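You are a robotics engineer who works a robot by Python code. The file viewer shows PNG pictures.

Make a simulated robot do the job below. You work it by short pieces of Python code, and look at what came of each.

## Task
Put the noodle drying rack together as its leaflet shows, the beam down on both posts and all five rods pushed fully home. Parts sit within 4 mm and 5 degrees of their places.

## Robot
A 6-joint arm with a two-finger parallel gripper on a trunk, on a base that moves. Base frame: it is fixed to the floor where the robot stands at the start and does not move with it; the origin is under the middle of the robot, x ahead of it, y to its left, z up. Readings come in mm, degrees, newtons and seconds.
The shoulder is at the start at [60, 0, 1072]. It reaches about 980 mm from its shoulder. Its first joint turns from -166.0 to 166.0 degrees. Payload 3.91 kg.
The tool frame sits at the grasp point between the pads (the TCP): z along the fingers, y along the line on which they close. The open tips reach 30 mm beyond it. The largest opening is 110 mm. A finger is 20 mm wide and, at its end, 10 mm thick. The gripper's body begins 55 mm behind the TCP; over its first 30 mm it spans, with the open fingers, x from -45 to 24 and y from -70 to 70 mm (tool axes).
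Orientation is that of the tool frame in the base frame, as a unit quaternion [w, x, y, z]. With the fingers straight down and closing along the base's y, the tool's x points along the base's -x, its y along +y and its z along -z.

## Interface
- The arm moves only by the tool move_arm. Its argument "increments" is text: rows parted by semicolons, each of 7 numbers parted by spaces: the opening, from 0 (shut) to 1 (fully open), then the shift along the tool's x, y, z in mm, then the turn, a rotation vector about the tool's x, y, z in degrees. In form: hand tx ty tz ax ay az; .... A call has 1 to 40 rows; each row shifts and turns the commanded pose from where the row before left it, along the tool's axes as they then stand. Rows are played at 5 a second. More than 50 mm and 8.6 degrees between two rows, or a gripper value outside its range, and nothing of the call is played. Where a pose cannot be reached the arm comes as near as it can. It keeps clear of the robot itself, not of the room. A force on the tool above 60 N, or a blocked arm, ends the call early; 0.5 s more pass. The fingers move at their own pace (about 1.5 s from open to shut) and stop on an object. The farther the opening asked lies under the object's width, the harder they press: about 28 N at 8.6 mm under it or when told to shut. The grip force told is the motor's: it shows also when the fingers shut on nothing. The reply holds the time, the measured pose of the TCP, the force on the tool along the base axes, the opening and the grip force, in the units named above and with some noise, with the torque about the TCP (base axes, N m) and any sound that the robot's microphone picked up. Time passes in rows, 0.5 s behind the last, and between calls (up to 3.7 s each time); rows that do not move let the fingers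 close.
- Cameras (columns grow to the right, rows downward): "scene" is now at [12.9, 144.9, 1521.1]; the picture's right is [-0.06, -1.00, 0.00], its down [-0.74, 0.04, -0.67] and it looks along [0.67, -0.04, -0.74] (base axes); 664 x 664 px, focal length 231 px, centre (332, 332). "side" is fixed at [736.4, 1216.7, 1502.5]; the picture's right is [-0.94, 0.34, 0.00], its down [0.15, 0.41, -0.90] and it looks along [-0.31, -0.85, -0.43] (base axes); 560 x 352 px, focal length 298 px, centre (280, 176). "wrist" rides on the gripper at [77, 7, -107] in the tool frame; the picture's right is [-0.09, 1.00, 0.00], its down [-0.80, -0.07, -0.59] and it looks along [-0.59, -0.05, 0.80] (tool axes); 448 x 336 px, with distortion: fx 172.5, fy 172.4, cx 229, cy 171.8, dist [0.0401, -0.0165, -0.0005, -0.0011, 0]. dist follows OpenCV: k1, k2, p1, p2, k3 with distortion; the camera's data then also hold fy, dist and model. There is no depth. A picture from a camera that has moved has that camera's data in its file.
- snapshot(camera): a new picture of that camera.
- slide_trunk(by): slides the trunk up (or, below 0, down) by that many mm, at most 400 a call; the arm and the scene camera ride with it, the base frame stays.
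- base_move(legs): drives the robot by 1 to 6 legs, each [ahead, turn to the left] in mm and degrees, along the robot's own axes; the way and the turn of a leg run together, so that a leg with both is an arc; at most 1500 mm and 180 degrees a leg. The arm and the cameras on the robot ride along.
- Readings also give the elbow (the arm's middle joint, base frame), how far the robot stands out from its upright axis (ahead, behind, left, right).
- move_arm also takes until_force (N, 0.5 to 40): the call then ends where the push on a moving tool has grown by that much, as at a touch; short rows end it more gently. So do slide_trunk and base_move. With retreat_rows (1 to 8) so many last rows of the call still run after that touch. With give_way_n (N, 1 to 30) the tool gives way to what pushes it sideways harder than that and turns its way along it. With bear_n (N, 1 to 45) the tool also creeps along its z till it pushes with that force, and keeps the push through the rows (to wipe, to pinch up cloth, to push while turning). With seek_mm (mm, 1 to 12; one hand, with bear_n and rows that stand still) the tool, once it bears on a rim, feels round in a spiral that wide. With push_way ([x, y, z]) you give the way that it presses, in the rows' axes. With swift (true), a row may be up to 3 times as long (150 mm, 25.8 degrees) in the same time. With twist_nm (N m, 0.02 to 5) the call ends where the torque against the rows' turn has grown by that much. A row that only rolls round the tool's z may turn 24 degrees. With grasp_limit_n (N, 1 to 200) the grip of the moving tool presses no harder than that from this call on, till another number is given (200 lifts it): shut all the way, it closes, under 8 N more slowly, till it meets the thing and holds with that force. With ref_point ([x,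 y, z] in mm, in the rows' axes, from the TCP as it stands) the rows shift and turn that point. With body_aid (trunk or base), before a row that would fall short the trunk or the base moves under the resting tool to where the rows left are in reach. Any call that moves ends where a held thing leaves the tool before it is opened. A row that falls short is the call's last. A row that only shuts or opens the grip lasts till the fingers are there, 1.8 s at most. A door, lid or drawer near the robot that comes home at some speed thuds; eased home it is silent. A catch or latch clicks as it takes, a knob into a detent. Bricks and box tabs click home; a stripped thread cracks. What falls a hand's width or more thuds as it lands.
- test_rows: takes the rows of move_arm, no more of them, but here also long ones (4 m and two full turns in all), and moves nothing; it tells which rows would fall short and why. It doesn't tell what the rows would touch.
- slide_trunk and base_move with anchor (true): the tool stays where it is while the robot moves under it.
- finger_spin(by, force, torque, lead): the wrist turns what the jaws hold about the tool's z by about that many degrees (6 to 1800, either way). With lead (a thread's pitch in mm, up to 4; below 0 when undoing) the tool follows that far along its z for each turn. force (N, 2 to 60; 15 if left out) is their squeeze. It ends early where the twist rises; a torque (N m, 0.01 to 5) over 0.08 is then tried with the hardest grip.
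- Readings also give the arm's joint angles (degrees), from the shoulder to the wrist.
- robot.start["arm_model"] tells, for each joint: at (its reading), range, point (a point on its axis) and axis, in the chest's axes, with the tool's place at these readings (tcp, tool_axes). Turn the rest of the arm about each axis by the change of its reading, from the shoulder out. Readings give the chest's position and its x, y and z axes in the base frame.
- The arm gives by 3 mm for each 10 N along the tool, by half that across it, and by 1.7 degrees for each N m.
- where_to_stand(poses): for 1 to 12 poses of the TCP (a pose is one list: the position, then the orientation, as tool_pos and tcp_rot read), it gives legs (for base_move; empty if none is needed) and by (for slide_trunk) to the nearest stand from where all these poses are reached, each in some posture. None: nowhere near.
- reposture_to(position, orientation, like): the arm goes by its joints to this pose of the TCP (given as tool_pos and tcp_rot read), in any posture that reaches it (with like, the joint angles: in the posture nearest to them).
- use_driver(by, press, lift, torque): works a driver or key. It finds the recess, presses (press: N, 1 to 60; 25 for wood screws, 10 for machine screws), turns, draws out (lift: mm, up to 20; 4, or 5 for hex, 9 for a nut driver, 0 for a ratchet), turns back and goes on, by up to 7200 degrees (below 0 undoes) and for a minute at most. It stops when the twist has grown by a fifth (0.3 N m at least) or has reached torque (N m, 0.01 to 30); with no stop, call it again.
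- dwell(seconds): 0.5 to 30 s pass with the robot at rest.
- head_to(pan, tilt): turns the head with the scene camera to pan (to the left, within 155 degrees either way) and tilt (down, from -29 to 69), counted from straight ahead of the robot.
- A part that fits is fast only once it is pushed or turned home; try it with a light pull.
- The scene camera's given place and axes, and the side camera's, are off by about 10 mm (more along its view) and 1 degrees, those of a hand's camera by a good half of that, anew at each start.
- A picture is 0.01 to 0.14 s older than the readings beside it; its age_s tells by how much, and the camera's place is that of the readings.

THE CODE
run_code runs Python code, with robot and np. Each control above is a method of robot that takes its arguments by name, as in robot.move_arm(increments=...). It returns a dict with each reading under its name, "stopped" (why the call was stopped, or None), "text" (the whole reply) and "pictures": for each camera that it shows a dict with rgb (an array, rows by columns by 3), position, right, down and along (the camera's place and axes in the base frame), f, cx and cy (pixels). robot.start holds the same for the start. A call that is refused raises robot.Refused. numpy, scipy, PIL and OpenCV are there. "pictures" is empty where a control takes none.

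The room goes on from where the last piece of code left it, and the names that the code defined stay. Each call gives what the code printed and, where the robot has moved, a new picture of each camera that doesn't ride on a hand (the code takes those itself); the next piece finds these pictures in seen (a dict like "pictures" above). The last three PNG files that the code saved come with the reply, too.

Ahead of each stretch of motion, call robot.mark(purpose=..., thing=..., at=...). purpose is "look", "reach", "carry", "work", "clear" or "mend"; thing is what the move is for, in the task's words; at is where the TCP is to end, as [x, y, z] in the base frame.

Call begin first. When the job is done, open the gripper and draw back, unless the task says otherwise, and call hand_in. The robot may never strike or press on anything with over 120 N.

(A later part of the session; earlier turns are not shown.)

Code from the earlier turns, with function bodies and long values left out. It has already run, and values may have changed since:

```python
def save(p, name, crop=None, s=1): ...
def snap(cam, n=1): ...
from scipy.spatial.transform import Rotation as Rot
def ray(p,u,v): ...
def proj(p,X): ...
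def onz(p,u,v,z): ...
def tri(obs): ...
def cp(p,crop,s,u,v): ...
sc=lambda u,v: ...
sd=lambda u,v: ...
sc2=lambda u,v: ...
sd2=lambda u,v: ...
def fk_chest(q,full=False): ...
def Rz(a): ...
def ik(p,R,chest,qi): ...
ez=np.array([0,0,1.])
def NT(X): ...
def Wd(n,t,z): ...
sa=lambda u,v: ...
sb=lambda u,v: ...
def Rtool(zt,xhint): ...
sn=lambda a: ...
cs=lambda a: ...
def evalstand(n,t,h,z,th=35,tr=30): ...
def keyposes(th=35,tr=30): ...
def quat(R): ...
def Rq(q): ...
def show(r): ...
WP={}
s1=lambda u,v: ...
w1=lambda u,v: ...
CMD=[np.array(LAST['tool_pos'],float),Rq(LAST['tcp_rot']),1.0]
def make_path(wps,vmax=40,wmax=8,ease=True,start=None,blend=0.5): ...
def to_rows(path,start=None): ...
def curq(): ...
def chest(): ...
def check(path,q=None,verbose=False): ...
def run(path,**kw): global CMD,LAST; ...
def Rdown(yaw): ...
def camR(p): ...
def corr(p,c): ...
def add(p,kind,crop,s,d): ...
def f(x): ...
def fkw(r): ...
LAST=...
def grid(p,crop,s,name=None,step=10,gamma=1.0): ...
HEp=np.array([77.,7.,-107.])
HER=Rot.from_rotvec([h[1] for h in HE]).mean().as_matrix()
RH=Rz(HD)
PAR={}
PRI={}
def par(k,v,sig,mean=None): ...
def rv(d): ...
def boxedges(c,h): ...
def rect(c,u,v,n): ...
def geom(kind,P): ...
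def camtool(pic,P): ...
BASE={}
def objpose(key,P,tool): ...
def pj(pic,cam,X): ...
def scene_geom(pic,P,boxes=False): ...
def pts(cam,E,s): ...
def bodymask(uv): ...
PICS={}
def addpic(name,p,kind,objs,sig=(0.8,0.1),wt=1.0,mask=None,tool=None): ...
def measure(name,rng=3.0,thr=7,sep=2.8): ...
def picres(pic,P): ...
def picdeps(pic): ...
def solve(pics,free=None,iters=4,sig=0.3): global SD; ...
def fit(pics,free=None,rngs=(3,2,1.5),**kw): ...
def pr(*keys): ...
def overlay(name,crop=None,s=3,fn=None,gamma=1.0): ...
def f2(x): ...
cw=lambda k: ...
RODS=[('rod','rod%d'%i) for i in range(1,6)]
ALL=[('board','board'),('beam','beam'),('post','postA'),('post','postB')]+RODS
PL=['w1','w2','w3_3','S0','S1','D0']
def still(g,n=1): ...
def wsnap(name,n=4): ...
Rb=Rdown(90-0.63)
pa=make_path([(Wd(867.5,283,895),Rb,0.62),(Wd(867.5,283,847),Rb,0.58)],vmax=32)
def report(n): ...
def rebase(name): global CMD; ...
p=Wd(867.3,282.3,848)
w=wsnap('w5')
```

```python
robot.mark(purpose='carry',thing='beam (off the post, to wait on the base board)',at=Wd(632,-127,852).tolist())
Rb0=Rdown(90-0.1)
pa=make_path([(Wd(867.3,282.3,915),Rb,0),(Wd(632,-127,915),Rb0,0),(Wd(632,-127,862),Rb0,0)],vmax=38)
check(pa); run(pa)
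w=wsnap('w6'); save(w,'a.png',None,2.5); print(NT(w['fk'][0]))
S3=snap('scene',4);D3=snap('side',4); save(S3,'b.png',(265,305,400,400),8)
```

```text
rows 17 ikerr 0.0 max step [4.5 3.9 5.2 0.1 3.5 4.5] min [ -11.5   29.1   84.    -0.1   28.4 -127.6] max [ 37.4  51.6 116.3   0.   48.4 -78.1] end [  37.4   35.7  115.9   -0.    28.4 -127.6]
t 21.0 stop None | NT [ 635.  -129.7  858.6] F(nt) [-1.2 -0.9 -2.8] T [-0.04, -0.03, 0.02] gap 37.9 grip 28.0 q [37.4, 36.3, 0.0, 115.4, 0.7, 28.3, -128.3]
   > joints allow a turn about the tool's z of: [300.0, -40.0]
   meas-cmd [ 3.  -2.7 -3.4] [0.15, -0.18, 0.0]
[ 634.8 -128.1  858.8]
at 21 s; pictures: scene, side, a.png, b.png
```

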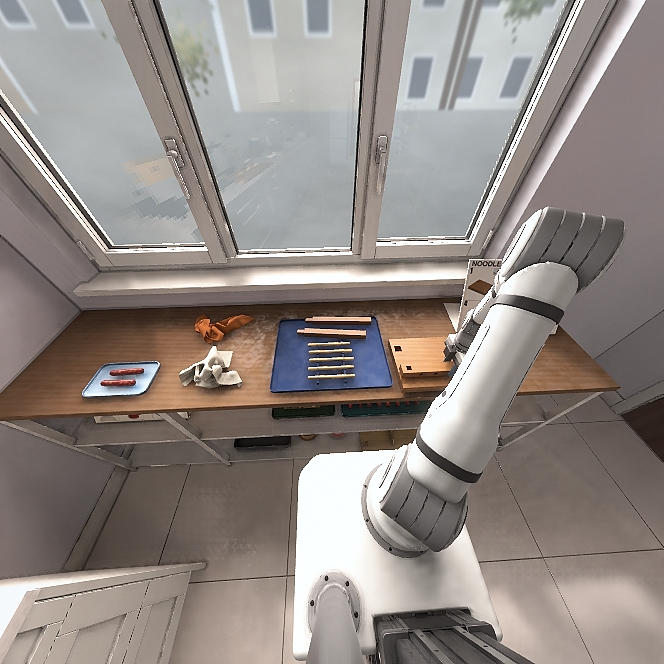

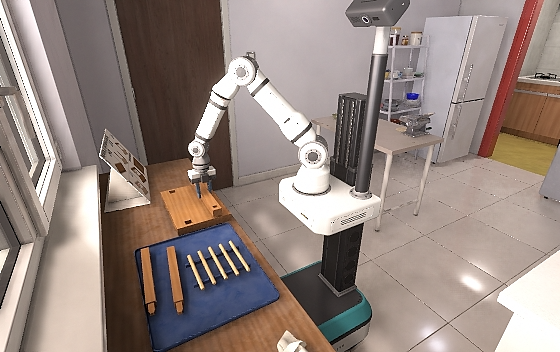

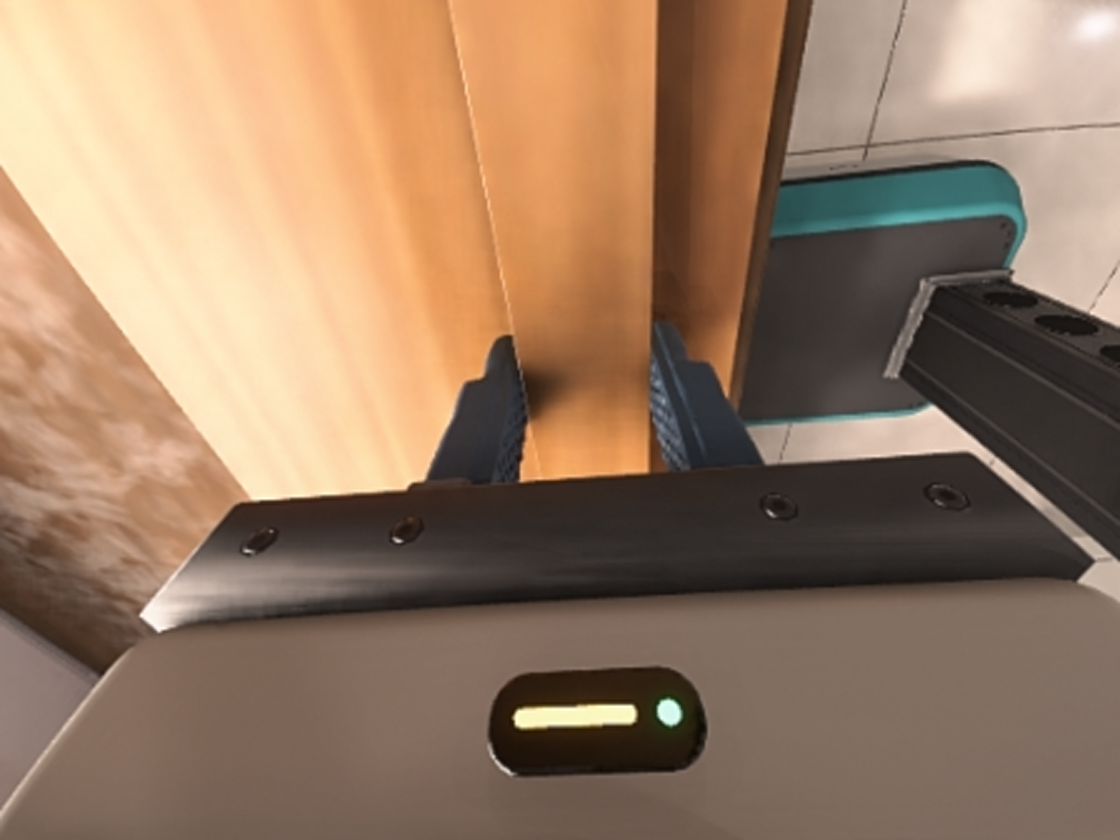

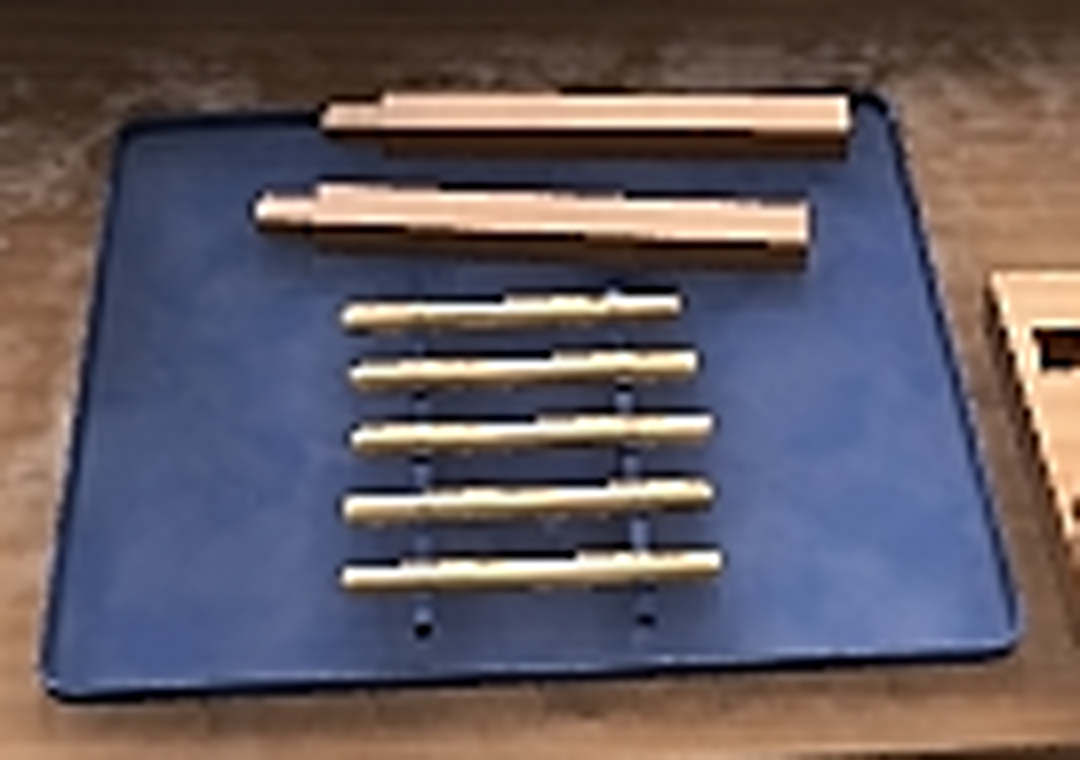

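```python
def rebase_read():
    global CMD
    CMD=[(np.array(LAST['tool_pos'])+fkw(LAST)[0])/2,Rq(LAST['tcp_rot']),CMD[2]]
def line(d,n,g=None,R=None):
    g=CMD[2] if g is None else g
    out=[]
    for i in range(1,n+1):
        Ri=CMD[1] if R is None else CMD[1]@Rot.from_rotvec(Rot.from_matrix(CMD[1].T@R).as_rotvec()*i/n).as_matrix()
        out.append((CMD[0]+np.array(d)*i/n,Ri,g))
    return out
rebase_read()
r=run(line(Wd(0,0,-11),5),until_force=3)
```

```text
t 22.6 stop stopped in row 5: the force on the tool changed by as much as was asked; the commanded pose now lies on the row's line, as far along as the tool got | NT [ 636.  -127.4  851.7] F(nt) [ 0.6 -0.7 -2.7] T [-0.08, 0.03, 0.01] gap 37.9 grip 28.2 q [37.1, 37.0, 0.0, 115.5, 0.3, 27.4, -127.5]
   > joints allow a turn about the tool's z of: [300.0, -40.0]
   > stopped in row 5: the force on the tool changed by as much as was asked; the commanded pose now lies on the row's line, as far along as the tool got
at 23 s; pictures: scene, side
```

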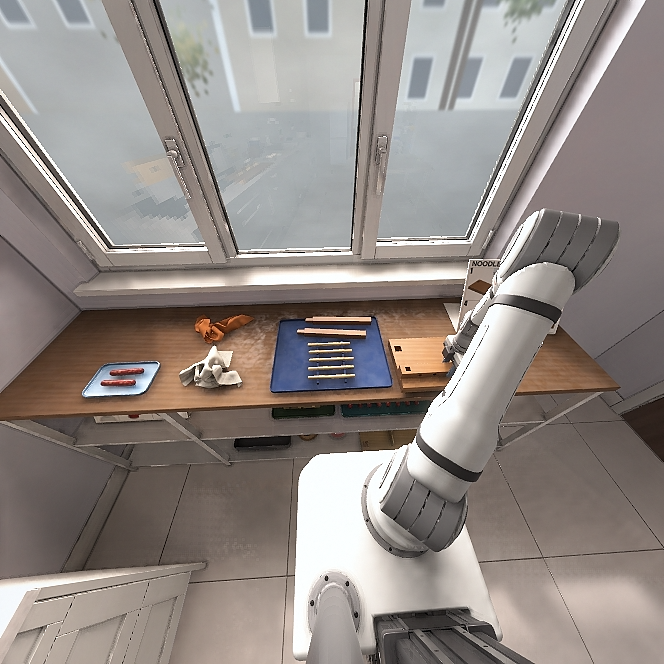

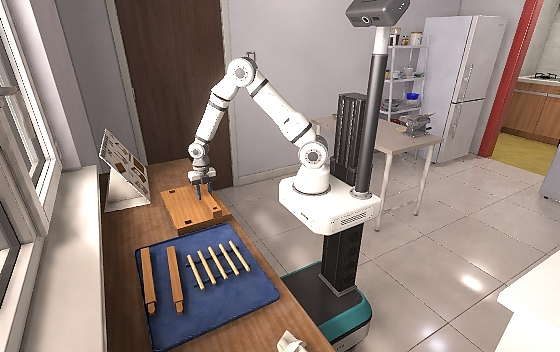

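```python
def camNT(name):
    pic=PICS[name];cam,tool=camtool(pic,PAR);q=dict(pic['p']);q['position']=cam[0];q['right'],q['down'],q['along']=cam[1].T;return q
c3=camNT('w3_3');c2=camNT('w2');c4=camNT('w4');c1=camNT('w1')
for z in(785,790,795):
    print(z,[onz(c3,u/2.8,v/2.8,z) for u,v in[(368,0),(425,200),(478,375)]],[onz(c4,u/2.5,v/2.5,z) for u,v in[(188,0),(275,200),(330,330)]],onz(c1,850/2.8,519/2.8,z))
for z in(900,910,920,930):
    print(z,[onz(c3,u/2.8,v/2.8,z) for u,v in[(0,310),(238,588)]],[onz(c2,u/2.8,v/2.8,z) for u,v in[(0,467),(255,570)]])
save(WP['w4'],'a.png',(40,0,240,200),5)
addpic('S3',S3,'s',[('post','postA'),('post','postB')]+RODS,sig=(1,.1),wt=0.6)
addpic('D3',D3,'d',[('post','postA'),('post','postB')]+RODS,sig=(.01,.001),wt=0.6)
fit(PL+['S3','D3'],rngs=(2,1.5)); pr('postA','postB','d_post','S3')
overlay('D3',(130,230,260,330),9,'b.png');
```

```text
785 [array([963. , 152.3, 785. ]), array([966. , 224.1, 785. ]), array([968.3, 318.7, 785. ])] [array([963.7, 180.5, 785. ]), array([964.9, 230.1, 785. ]), array([967.4, 277.2, 785. ])] [974.1 177.3 785. ]
790 [array([961.1, 153.1, 790. ]), array([964.1, 223.7, 790. ]), array([966.3, 316.6, 790. ])] [array([960.7, 181.6, 790. ]), array([961.9, 229.7, 790. ]), array([964.2, 275.3, 790. ])] [969.5 174.9 790. ]
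795 [array([959.2, 154. , 795. ]), array([962.1, 223.3, 795. ]), array([964.3, 314.6, 795. ])] [array([957.6, 182.6, 795. ]), array([958.8, 229.2, 795. ]), array([961.1, 273.5, 795. ])] [964.9 172.5 795. ]
900 [array([1076.2,  232.9,  900. ]), array([1077.3,  373.8,  900. ])] [array([1073.9, -142.9,  900. ]), array([1078.8,    3.2,  900. ])]
910 [array([1063.2,  231.1,  910. ]), array([1064.2,  363.6,  910. ])] [array([1058.7, -134.3,  910. ]), array([1063.4,    5.9,  910. ])]
920 [array([1050.1,  229.2,  920. ]), array([1051.1,  353.5,  920. ])] [array([1043.5, -125.7,  920. ]), array([1048. ,    8.6,  920. ])]
930 [array([1037. ,  227.4,  930. ]), array([1037.9,  343.3,  930. ])] [array([1028.3, -117.1,  930. ]), array([1032.6,   11.3,  930. ])]
{'w1': (674, 0.16), 'w2': (548, 0.12), 'w3_3': (842, 0.09), 'S0': (228, 0.12), 'S1': (317, 0.19), 'D0': (287, 0.08), 'w4': (842, 0.14), 'S3': (286, 0.2), 'D3': (197, 0.1)}
postA    [923.54, 92.85, 797.68, 0.0, 0.02, -4.53] +- [0.75, 1.15, 1.18, 0.09, 0.09, 0.14]
postB    [842.59, 128.52, 798.02, 0.0, -0.01, -7.14] +- [0.62, 0.8, 1.07, 0.1, 0.1, 0.18]
d_post   [25.84, 259.02, 15.72, 30.0] +- [0.13, 1.03, 0.95, 5.0]
S3       [-0.08, 0.08, 0.0, 0.02, -0.01, -0.0] +- [0.92, 0.92, 0.95, 0.08, 0.08, 0.09]
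at 23 s; pictures: a.png, b.png
```

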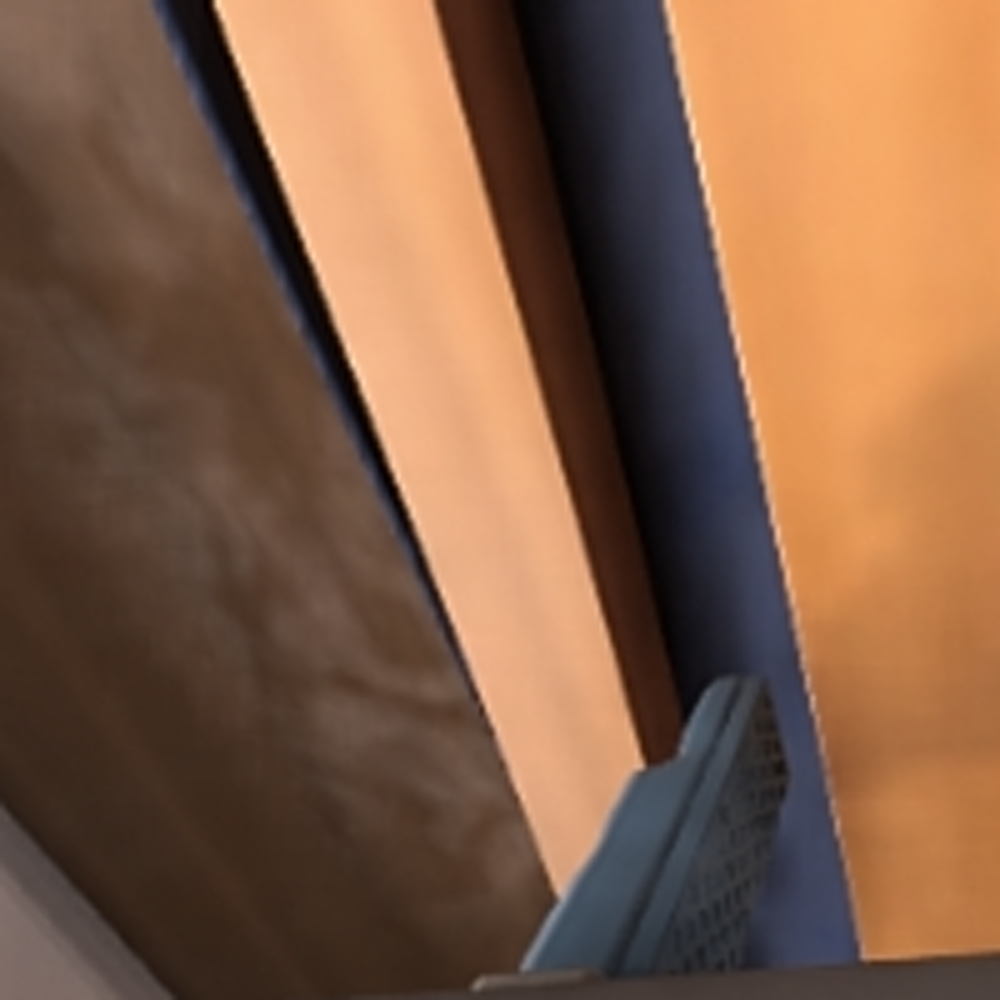

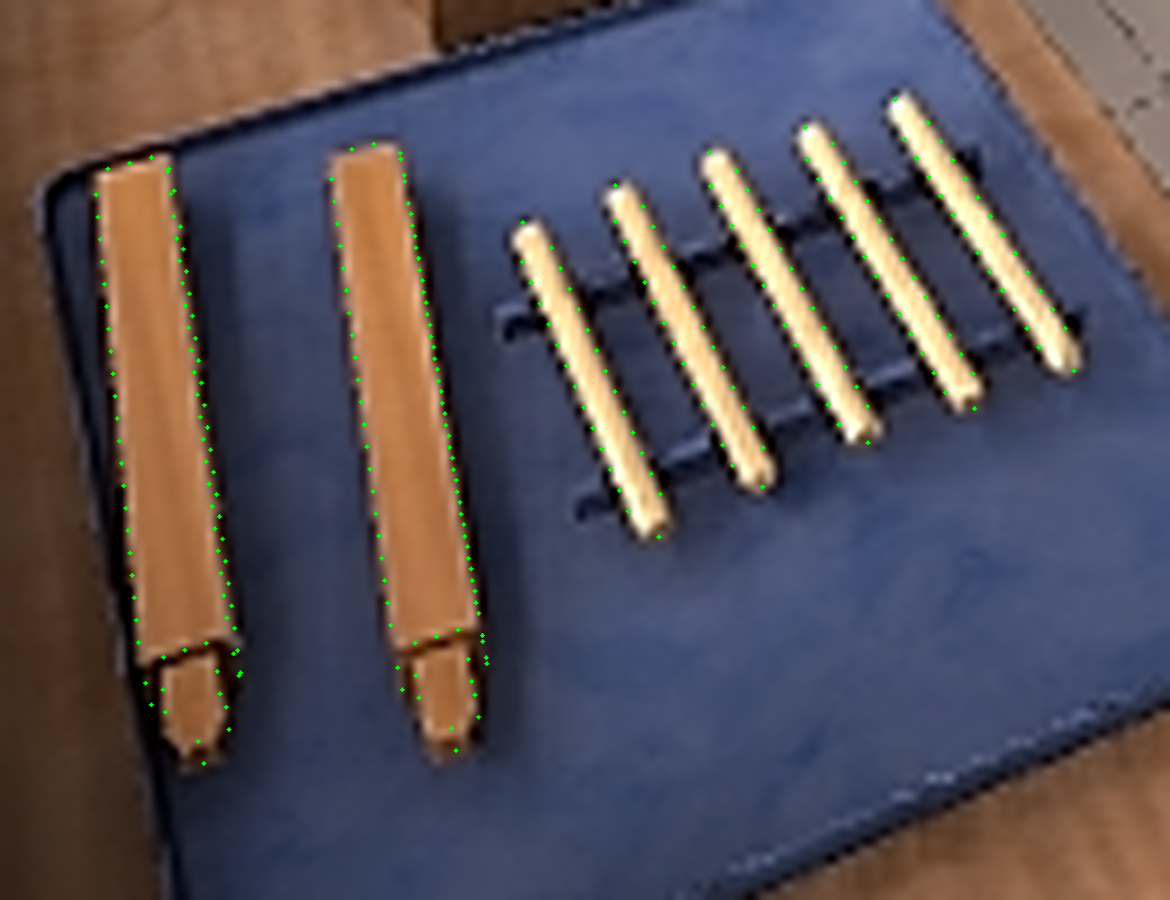

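```python
rebase_read()
robot.mark(purpose='clear',thing='beam',at=Wd(636,-127,905).tolist())
run(still(0.52,1))
def post_grasp(key,s,th,ztip):
    o,R=objpose(key,PAR,None);a=RH@R[:,1];a[2]=0;a/=np.linalg.norm(a)
    Rt=Rtool(-sn(th)*a-cs(th)*ez,-a);P=RH@o+s*a
    ztcp=ztip+10*sn(th)+30*cs(th);zg=(ztcp-P[2])/cs(th)
    return P-zg*Rt[:,2],Rt,zg
pg,Rg,zg=post_grasp('postA',100,45,792);print(NT(pg),zg)
robot.mark(purpose='reach',thing='first post',at=pg.tolist())
Rmid=Rdown(90)@rv([0,0,0])
pa=make_path([(CMD[0]+[0,0,75],CMD[1],0.52),(pg+Wd(-12,-12,85),Rg,0.38),(pg+[0,0,45],Rg,0.36)],vmax=40)
check(pa);print(robot.test_rows(increments=to_rows(pa))['text']); run(pa)
w=wsnap('w7'); save(w,'a.png',None,2.8)
```

```text
t 23.3 stop None | NT [ 636.2 -127.4  851.4] F(nt) [-0.1  0.1  0.2] T [0.01, 0.02, 0.02] gap 56.9 grip 0.1 q [37.1, 37.1, 0.0, 115.4, 0.2, 27.4, -127.4]
   > mean force: [0.0, 0.05, -0.37]
   > joints allow a turn about the tool's z of: [300.0, -40.0]
   meas-cmd [ 0.5 -0.5 -0.7] [0.0, -0.0, -0.07]
[933.2 215.1 820.3] 31.961025456074882
rows 15 ikerr 0.0 max step [ 6.3  6.2 10.8  7.5  7.5 12.7] min [ -16.3   28.4   55.1  -42.5   27.4 -127.5] max [ 37.1  68.5 115.4   0.2  79.4 -52.3] end [-16.3  68.5  55.1 -42.4  79.4 -52.5]
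every row is in reach
t 27.1 stop None | NT [933.5 214.1 867.2] F(nt) [-0.8 -0.4 -0.5] T [0.02, -0.01, -0.03] gap 39.6 grip 0.1 q [-16.3, 68.1, 0.0, 55.4, -42.0, 79.4, -52.8]
   > joints allow a turn about the tool's z of: [220.0, -120.0]
   meas-cmd [ 0.3 -1.   1.9] [0.32, 0.14, -0.15]
at 27 s; pictures: scene, side, a.png
```

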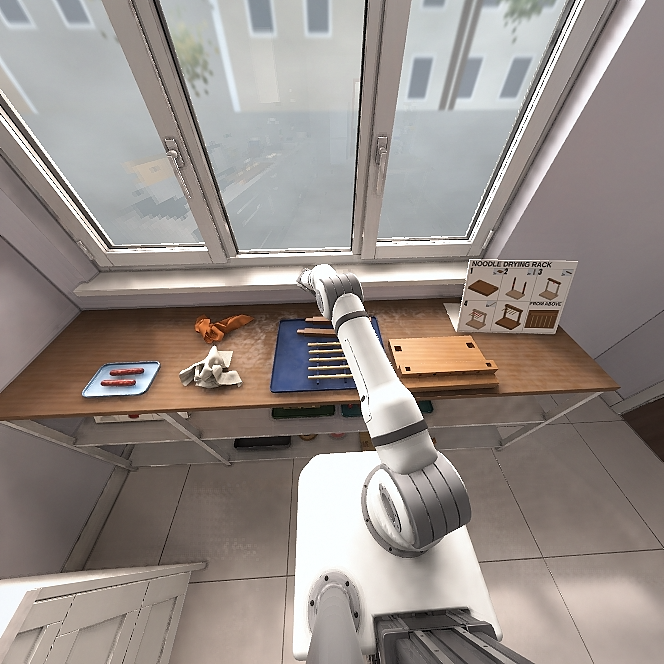

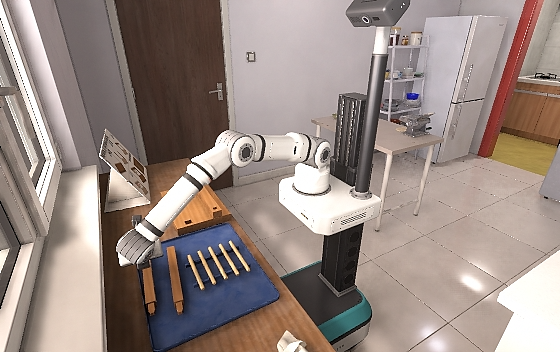

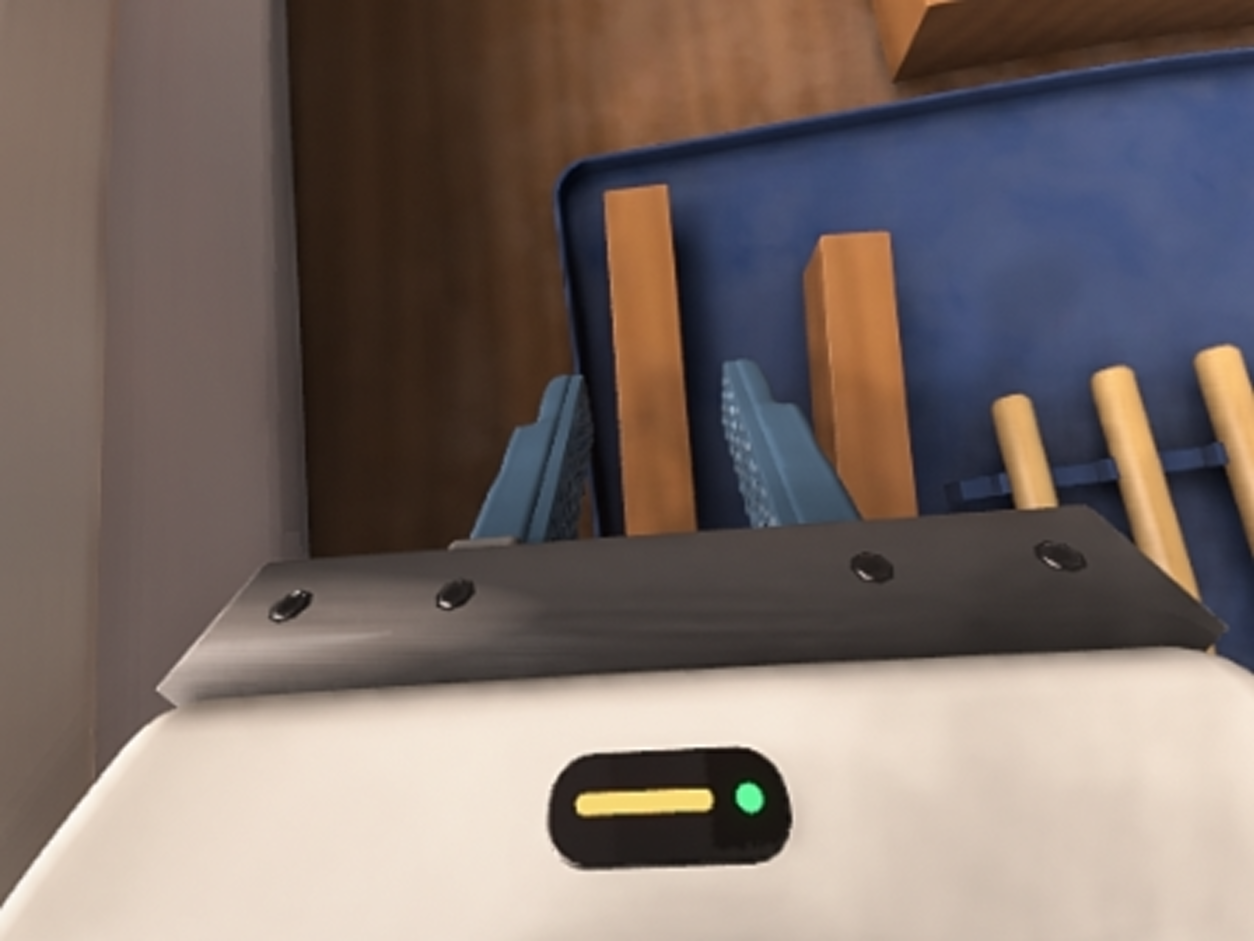

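```python
def addw(name,objs,sig=(0.7,0.12),**kw):
    p=WP[name];addpic(name,p,'w',objs+[('fing','fing')],sig=sig,**kw);pic=PICS[name]
    ci=pic['p0']-pic['R0']@HER.T@HEp;L=[ci,NT(p['tool'][0])]+([NT(p['fk'][0])] if 'fk' in p else [])
    m=np.mean(L,0)-ci;PAR[name][:3]=m;PRI[name][0][:3]=m
for k in('w1','w2','w3_3','w4'):
    old=PAR[k].copy();addw(k,ALL);PAR[k][:]=old
par('beam2',[635.5,-127,844.6,0,0,-0.1],np.array([4,4,2,.2,.2,2]))
S4=snap('scene',4);D4=snap('side',4)
addw('w7',[('board','board'),('post','postA'),('post','postB')]+RODS)
fit(['w7'],free=['w7'],rngs=(3,2))
addpic('S4',S4,'s',[('board','board'),('beam','beam2')],sig=(1,.1),wt=0.6,mask=lambda uv,o:uv[:,0]<385+(uv[:,1]-345)*0.42)
PL=['w1','w2','w3_3','w4','w7','S0','S1','S3','S4','D0','D3']
fit(PL,rngs=(2,1.5)); pr('c_w','d_fing','postA','postB','d_post','board','d_board','beam2')
for n in('w1','w2','w3_3','w4','w7'):report(n)
c7=camNT('w7');c3=camNT('w3_3');c2=camNT('w2');c4=camNT('w4');c1=camNT('w1')
for z in(785,790,795):
    print(z,'rear',[onz(c7,u/2.8,v/2.8,z) for u,v in[(558,220),(573,350),(598,530)]],'right',onz(c7,800/2.8,117/2.8,z),onz(c2,600/2.8,163/2.8,z),onz(c1,766/2.8,250/2.8,z))
print('board bottom corner',onz(c7,894/2.8,81/2.8,783),onz(c7,894/2.8,81/2.8,778))
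overlay('w7',(170,0,448,200),4.5,'a.png');
```

```text
{'w7': (340, 0.16)}
{'w1': (674, 0.15), 'w2': (549, 0.13), 'w3_3': (844, 0.09), 'w4': (848, 0.14), 'w7': (337, 0.13), 'S0': (234, 0.12), 'S1': (323, 0.2), 'S3': (294, 0.2), 'S4': (224, 0.14), 'D0': (289, 0.08), 'D3': (199, 0.09)}
c_w      [-4.05, 5.47, 8.22, -0.06, -0.18, 0.41] +- [0.25, 0.55, 0.57, 0.1, 0.1, 0.06]
d_fing   [9.71, 30.28, 1.39] +- [0.47, 0.53, 0.19]
postA    [924.38, 93.31, 797.5, -0.02, 0.02, -4.63] +- [0.49, 0.88, 0.86, 0.09, 0.09, 0.11]
postB    [843.46, 129.53, 797.17, 0.02, 0.03, -7.28] +- [0.44, 0.61, 0.76, 0.09, 0.1, 0.14]
d_post   [25.88, 258.54, 15.92, 30.0] +- [0.1, 0.88, 0.95, 5.0]
board    [688.69, -126.35, 815.0, -0.01, 0.0, -0.25] +- [0.7, 0.72, 0.93, 0.09, 0.09, 0.11]
d_board  [220.16, 339.91, 30.0, 59.99, 144.79, 26.19] +- [0.53, 0.85, 1.0, 0.22, 0.39, 0.19]
beam2    [635.11, -126.43, 844.39, 0.01, 0.0, -0.03] +- [1.46, 1.49, 1.69, 0.19, 0.2, 0.37]
w1 true [ 653.8  -26.5 1102. ] | camimpl [-0.9 -0.5  0.1] read [ 0.6  1.2 -0.9]
w2 true [ 749.1  114.8 1044.8] | camimpl [-0.3  0.2 -0.8] read [0.7 1.  0.9]
w3_3 true [857.5 268.8 966.1] | camimpl [-1.6 -0.4  1.4] read [ 0.9 -0.3  1.4]
w4 true [865.1 282.1 849.3] | camimpl [-0.3 -0.1  0.2] read [ 0.  -1.2  0.1] fk [ 0.1  0.2 -0.3] cmd [ 2.4  0.9 -2.3]
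w7 true [932.5 214.7 868.1] | camimpl [-0.  -0.7 -0.4] read [ 1.  -0.6 -0.9] fk [-0.1  0.5 -0.7] cmd [ 0.7  0.3 -2.8]
785 rear [array([961. ,  81.6, 785. ]), array([962.5, 145.2, 785. ]), array([962.4, 226.6, 785. ])] right [843.5  53.1 785. ] [731.8  63.  785. ] [679.  67. 785.]
790 rear [array([960.3,  85.5, 790. ]), array([961.8, 147.5, 790. ]), array([961.7, 226.9, 790. ])] right [845.6  57.6 790. ] [731.3  63.2 790. ] [677.9  65.9 790. ]
795 rear [array([959.6,  89.3, 795. ]), array([961. , 149.8, 795. ]), array([961. , 227.2, 795. ])] right [847.8  62.2 795. ] [730.8  63.3 795. ] [676.8  64.8 795. ]
board bottom corner [797.6  42.4 783. ] [794.3  37.6 778. ]
at 27 s; pictures: a.png
```

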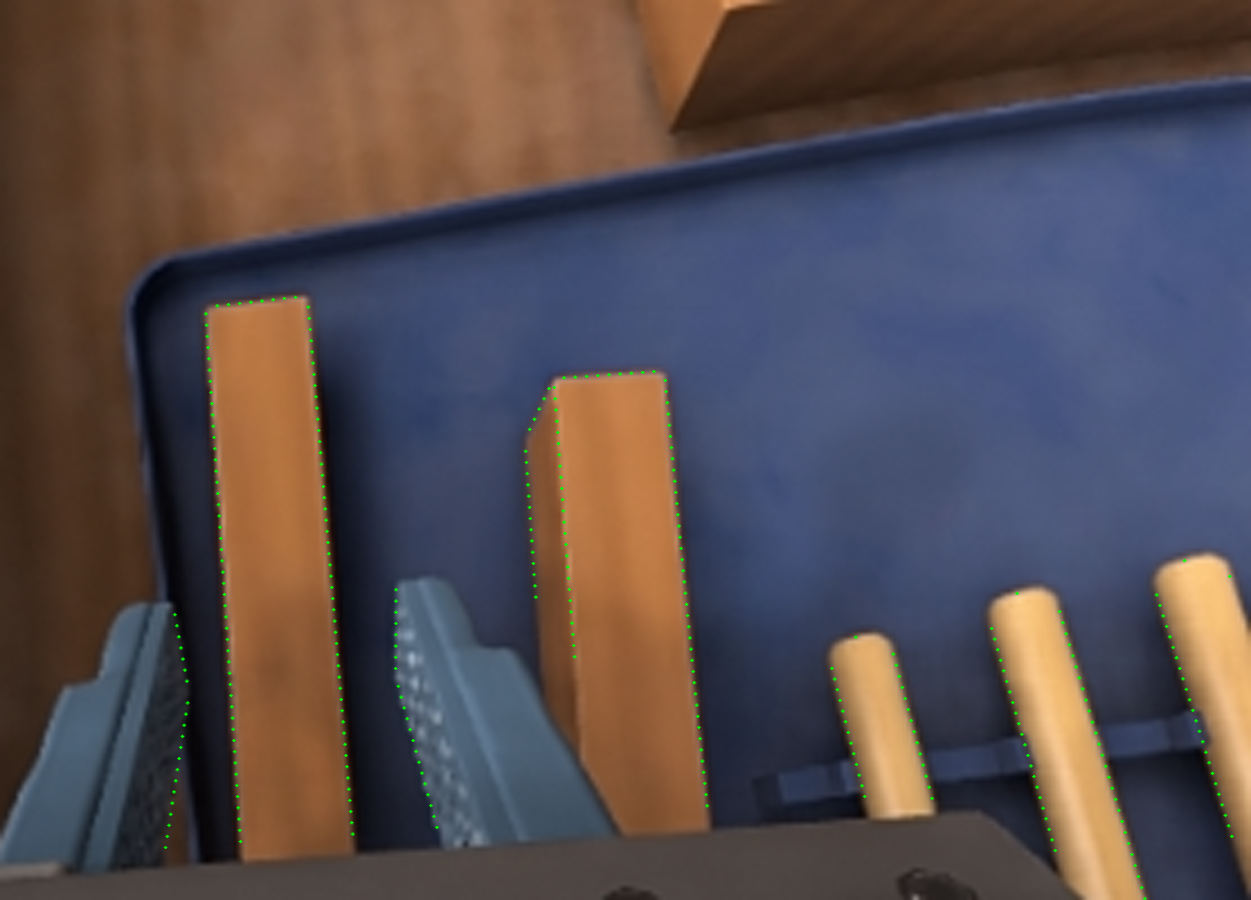

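```python
rebase('w7')
pg,Rg,zg=post_grasp('postA',98,45,790.5);print(NT(pg),zg)
pa=make_path([(pg+[0,0,9],Rg,0.32)],vmax=18)
run(pa)
w=wsnap('w8'); 
addw('w8',[('post','postA'),('post','postB')]+RODS); fit(['w8'],free=['w8'],rngs=(4,3,2)); report('w8'); print(PAR['w8'])
overlay('w8',(150,0,448,200),4,'a.png');
```

```text
[934.  212.2 818.8] 30.095581336436215
t 28.4 stop None | NT [933.7 212.7 827.7] F(nt) [-0.3  0.2  0.2] T [-0.01, -0.03, 0.0] gap 35.8 grip 0.2 q [-16.1, 72.2, 0.0, 53.5, -42.6, 77.4, -51.0]
   > joints allow a turn about the tool's z of: [220.0, -120.0]
   meas-cmd [-0.3  0.5 -0.1] [0.19, -0.23, 0.1]
{'w8': (399, 0.17)}
w8 true [934.4 212.7 827.5] | camimpl [-0.1 -0.6  0.2] read [-0.7 -0.   0.2] fk [ 0.1  0.2 -0.3] cmd [-0.4 -0.5  0.3]
[ 0.1  0.6 -0.2 -0.   0.  -0. ]
at 28 s; pictures: scene, side, a.png
```

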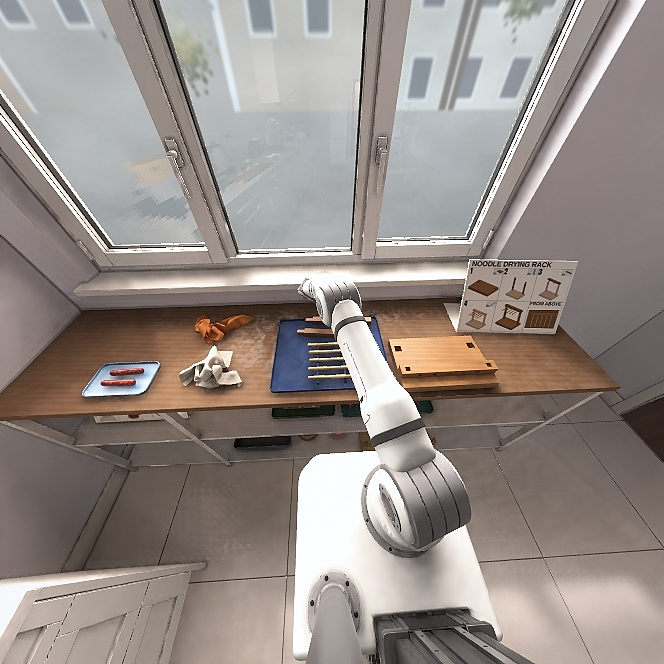

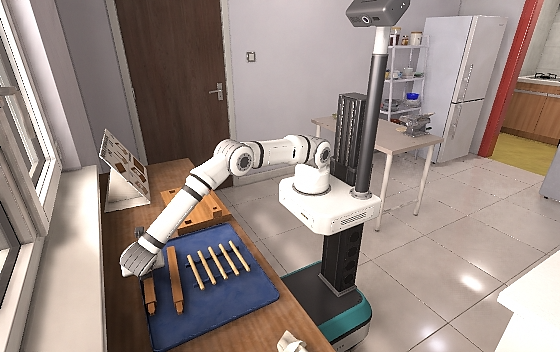

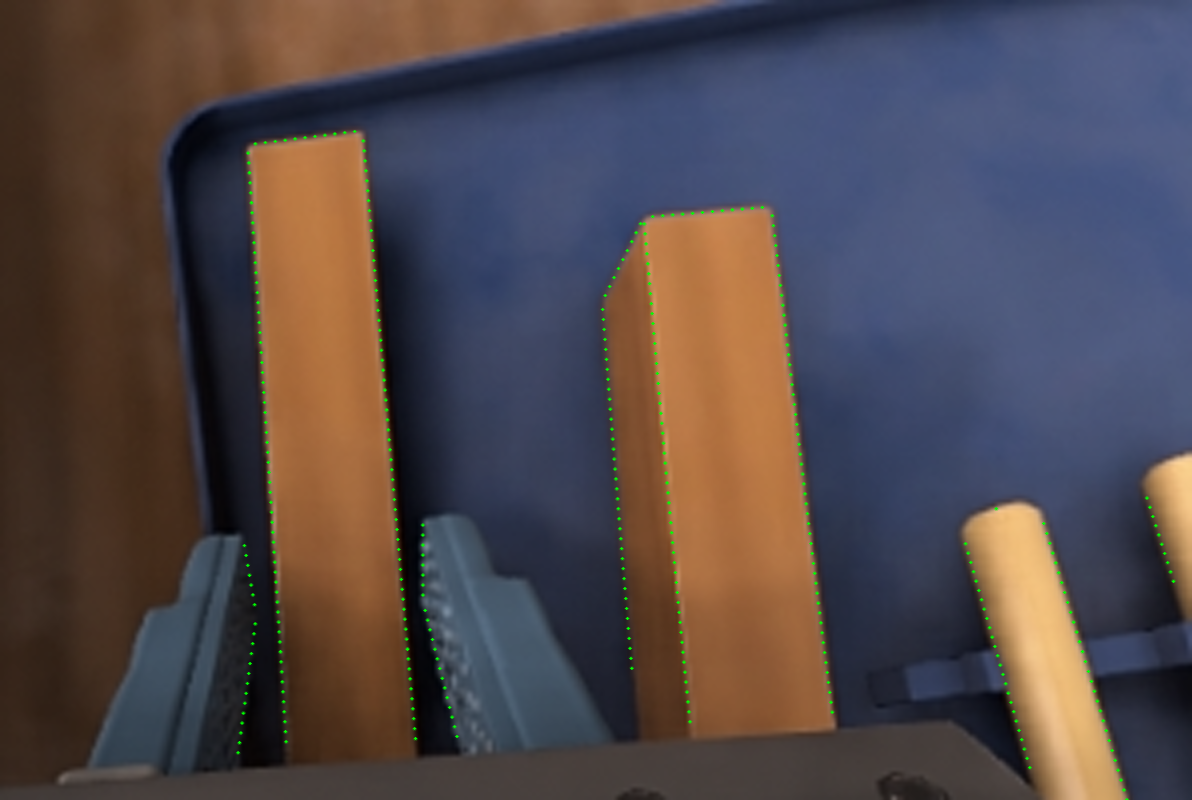

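```python
rebase('w8')
tg=pg+Wd(-0.4,0,0)
pa=[(CMD[0]+Wd(-0.5,0,-1),CMD[1],0.265)]+[(CMD[0]+Wd(-0.5,0,-1)+(tg-CMD[0]-Wd(-0.5,0,-1))*k/3,CMD[1],0.265) for k in(1,2,3)]
r=run(pa,until_force=4)
if not r['stopped'] or NT(r['tool_pos'])[2]<822:
    r=run(still(0.0,1))
    w=wsnap('w9')
    addw('w9',[('post','postA'),('post','postB')]+RODS); fit(['w9'],free=['w9'],rngs=(3,2)); report('w9')
    overlay('w9',(150,0,448,200),4,'a.png');
```

```text
t 29.6 stop None | NT [934.3 213.2 818.1] F(nt) [-0.2  0.5 -0.2] T [-0.02, 0.02, -0.02] gap 28.7 grip 0.1 q [-16.2, 73.3, 0.0, 53.0, -43.0, 77.3, -50.4]
   > joints allow a turn about the tool's z of: [220.0, -120.0]
   meas-cmd [ 0.7  1.  -0.7] [-0.61, -0.05, -0.04]
t 30.4 stop None | NT [934.7 212.8 816.9] F(nt) [ 0.5  0.4 -0.7] T [-0.04, 0.02, 0.06] gap 25.6 grip 27.5 q [-16.2, 73.3, 0.0, 52.9, -43.0, 77.4, -50.5]
   > mean force: [-0.14, 0.29, -0.09]
   > joints allow a turn about the tool's z of: [220.0, -120.0]
   meas-cmd [ 1.1  0.6 -1.9] [-0.45, -0.01, 0.11]
{'w9': (346, 0.17)}
w9 true [934.  212.7 818.4] | camimpl [-0.2 -1.5 -0. ] read [ 0.6  0.  -1.5] fk [-0.1  0.2 -0.5] cmd [-0.4 -0.5  0.3]
at 30 s; pictures: scene, side, a.png
```

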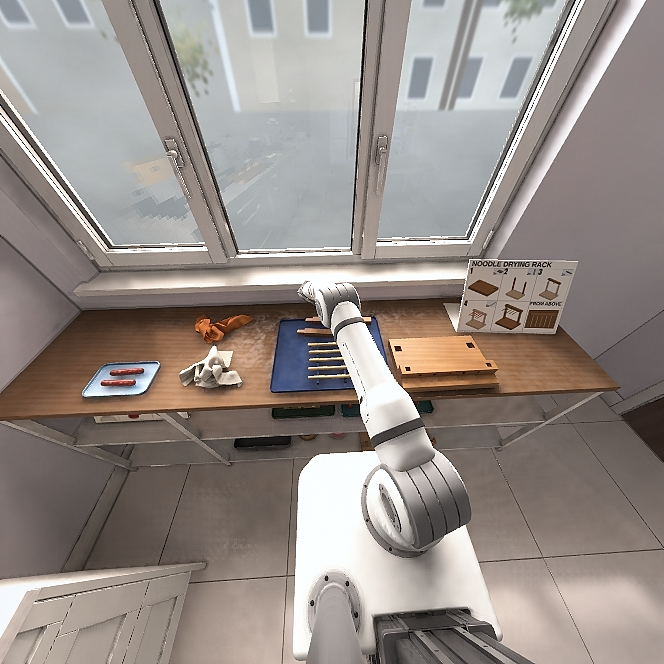

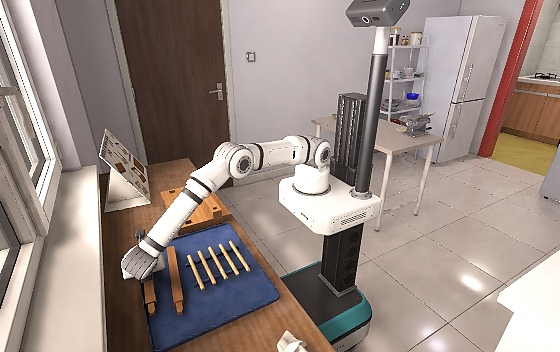

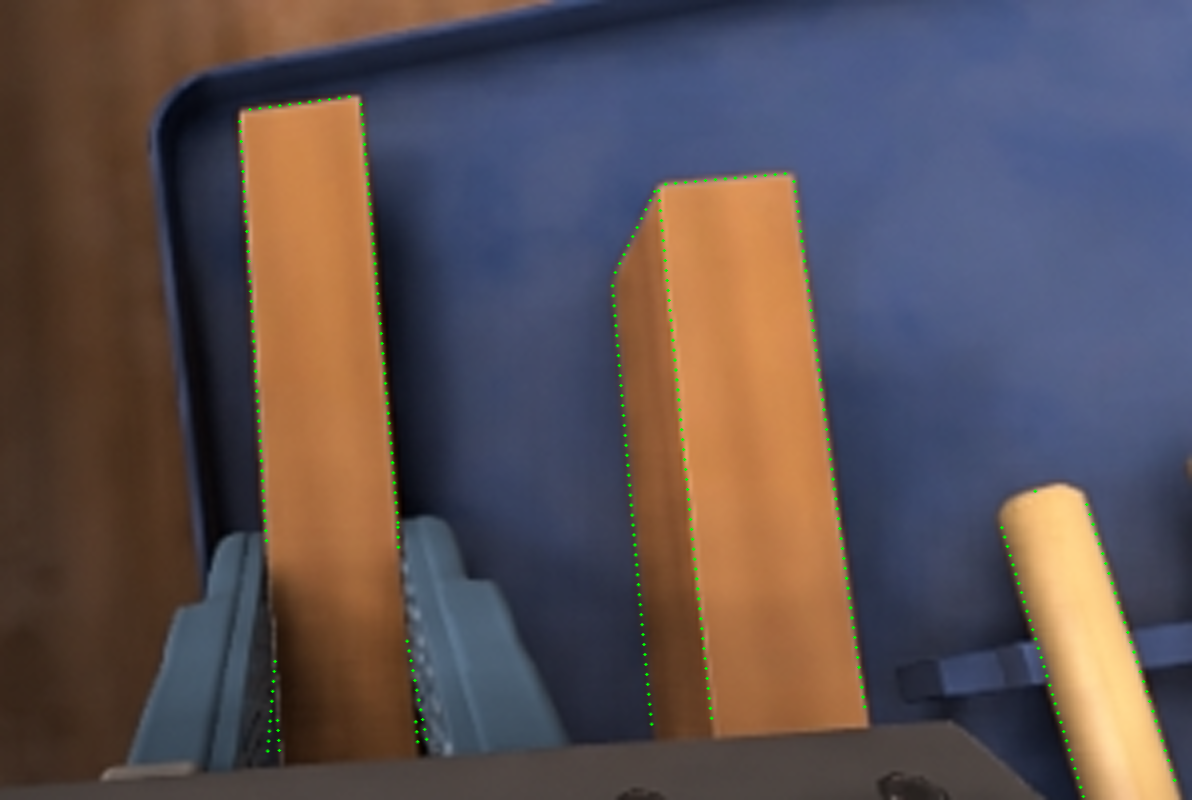

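```python
FKOFF=np.array([0,-0.27,0.45])
def addw(name,objs,sig=(0.45,0.1),**kw):
    p=WP[name];addpic(name,p,'w',objs+[('fing','fing')],sig=sig if 'fk' in p else (0.7,.12),**kw);pic=PICS[name]
    Rt=pic['R0']@HER.T;ci=pic['p0']-Rt@HEp
    if 'fk' in p: m=0.7*(NT(p['fk'][0])+FKOFF)+0.15*(ci+NT(p['tool'][0]))-ci
    else: m=(NT(p['tool'][0])-ci)/2
    PAR[name][:3]=m;PRI[name][0][:3]=m
    if 'fk' in p: pic['dR']=np.degrees(Rot.from_matrix(RH.T@p['fk'][1]@Rt.T).as_rotvec())
def rebase_read():
    global CMD
    p,R=fkw(LAST);CMD=[0.8*(p+RH@FKOFF)+0.2*np.array(LAST['tool_pos']),Rq(LAST['tcp_rot']),CMD[2]]
def inhand(pic,key,new,sig):
    cam,tool=camtool(PICS[pic],PAR);o,R=objpose(key,PAR,None)
    BASE[new]=(tool[1].T@R,'t');par(new,np.r_[tool[1].T@(o-tool[0]),0,0,0],np.array(sig))
    print(new,PAR[new],np.round(BASE[new][0],3).tolist())
def tool_for(hkey,o,R):
    "tool pose (base frame) that puts held object hkey at o,R (NT frame)"
    v=PAR[hkey];Rl=rv(v[3:])@BASE[hkey][0];Rt=R@Rl.T;return RH@(o-Rt@v[:3]),RH@Rt
def held_path(hkey,path,pl):
    v=PAR[hkey];Rl=rv(v[3:])@BASE[hkey][0]
    return np.array([NT(p+R@(v[:3]+Rl@np.array(pl))) for p,R,g in path])
inhand('w9','postA','hA',[1,.5,1,.25,1.5,.25])
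def hole(s):
    o,R=objpose('board',PAR,None);d=PAR['d_board'];return o+R@np.array([d[3],s*d[4],0]),R
hL,RB=hole(1);print(hL)
RA=RB@rv([90,0,0])
ph,Rh=tool_for('hA',hL+[0,0,14],RA)
rebase('w9')
robot.mark(purpose='carry',thing='first post',at=(ph-[0,0,38]).tolist())
pa=make_path([(CMD[0]+Wd(-5,0,75),CMD[1],0),(ph+[0,0,45],Rh,0),(ph,Rh,0)],vmax=40,wmax=7.5)
check(pa);print(held_path('hA',pa,[0,0,0]).T);print(robot.test_rows(increments=to_rows(pa))['text'])
run(pa)
w=wsnap('w10'); save(w,'a.png',None,2.8)
```

```text
hA [69.6 -0.1 99.7  0.   0.   0. ] [[-0.002, -0.705, 0.709], [-1.0, 0.001, -0.002], [0.001, -0.709, -0.705]]
[749.3  18.2 815. ]
rows 16 ikerr 0.0 max step [ 4.6  7.2  7.7  9.4  7.2 10.8] min [ -16.2   36.    52.9  -43.    50.7 -143. ] max [ 31.9  73.3  95.1  38.4  78.8 -50.5] end [  31.9   43.    94.    38.4   74.7 -143. ]
[[923.2 920.7 909.1 895.1 881.1 867.1 853.2 839.3 825.4 811.5 797.5 783.5 769.4 755.2 749.3 749.3]
 [ 93.3  92.9  82.8  70.2  59.4  50.3  42.9  36.9  32.2  28.5  25.6  23.2  21.1  19.1  18.2  18.2]
 [815.3 846.4 866.8 860.7 854.9 850.1 846.6 844.5 843.9 845.2 848.3 853.4 860.5 869.1 846.8 829. ]]
every row is in reach
t 34.0 stop None | NT [748.2  -3.6 948.1] F(nt) [ 0.1  0.3 -1.1] T [-0.05, 0.01, 0.0] gap 25.6 grip 28.2 q [32.1, 43.0, 0.0, 94.2, 38.6, 74.6, -143.5]
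   > joints allow a turn about the tool's z of: [310.0, -20.0]
   meas-cmd [-1.  -0.8 -0.7] [0.19, -0.29, -0.11]
at 34 s; pictures: scene, side, a.png
```

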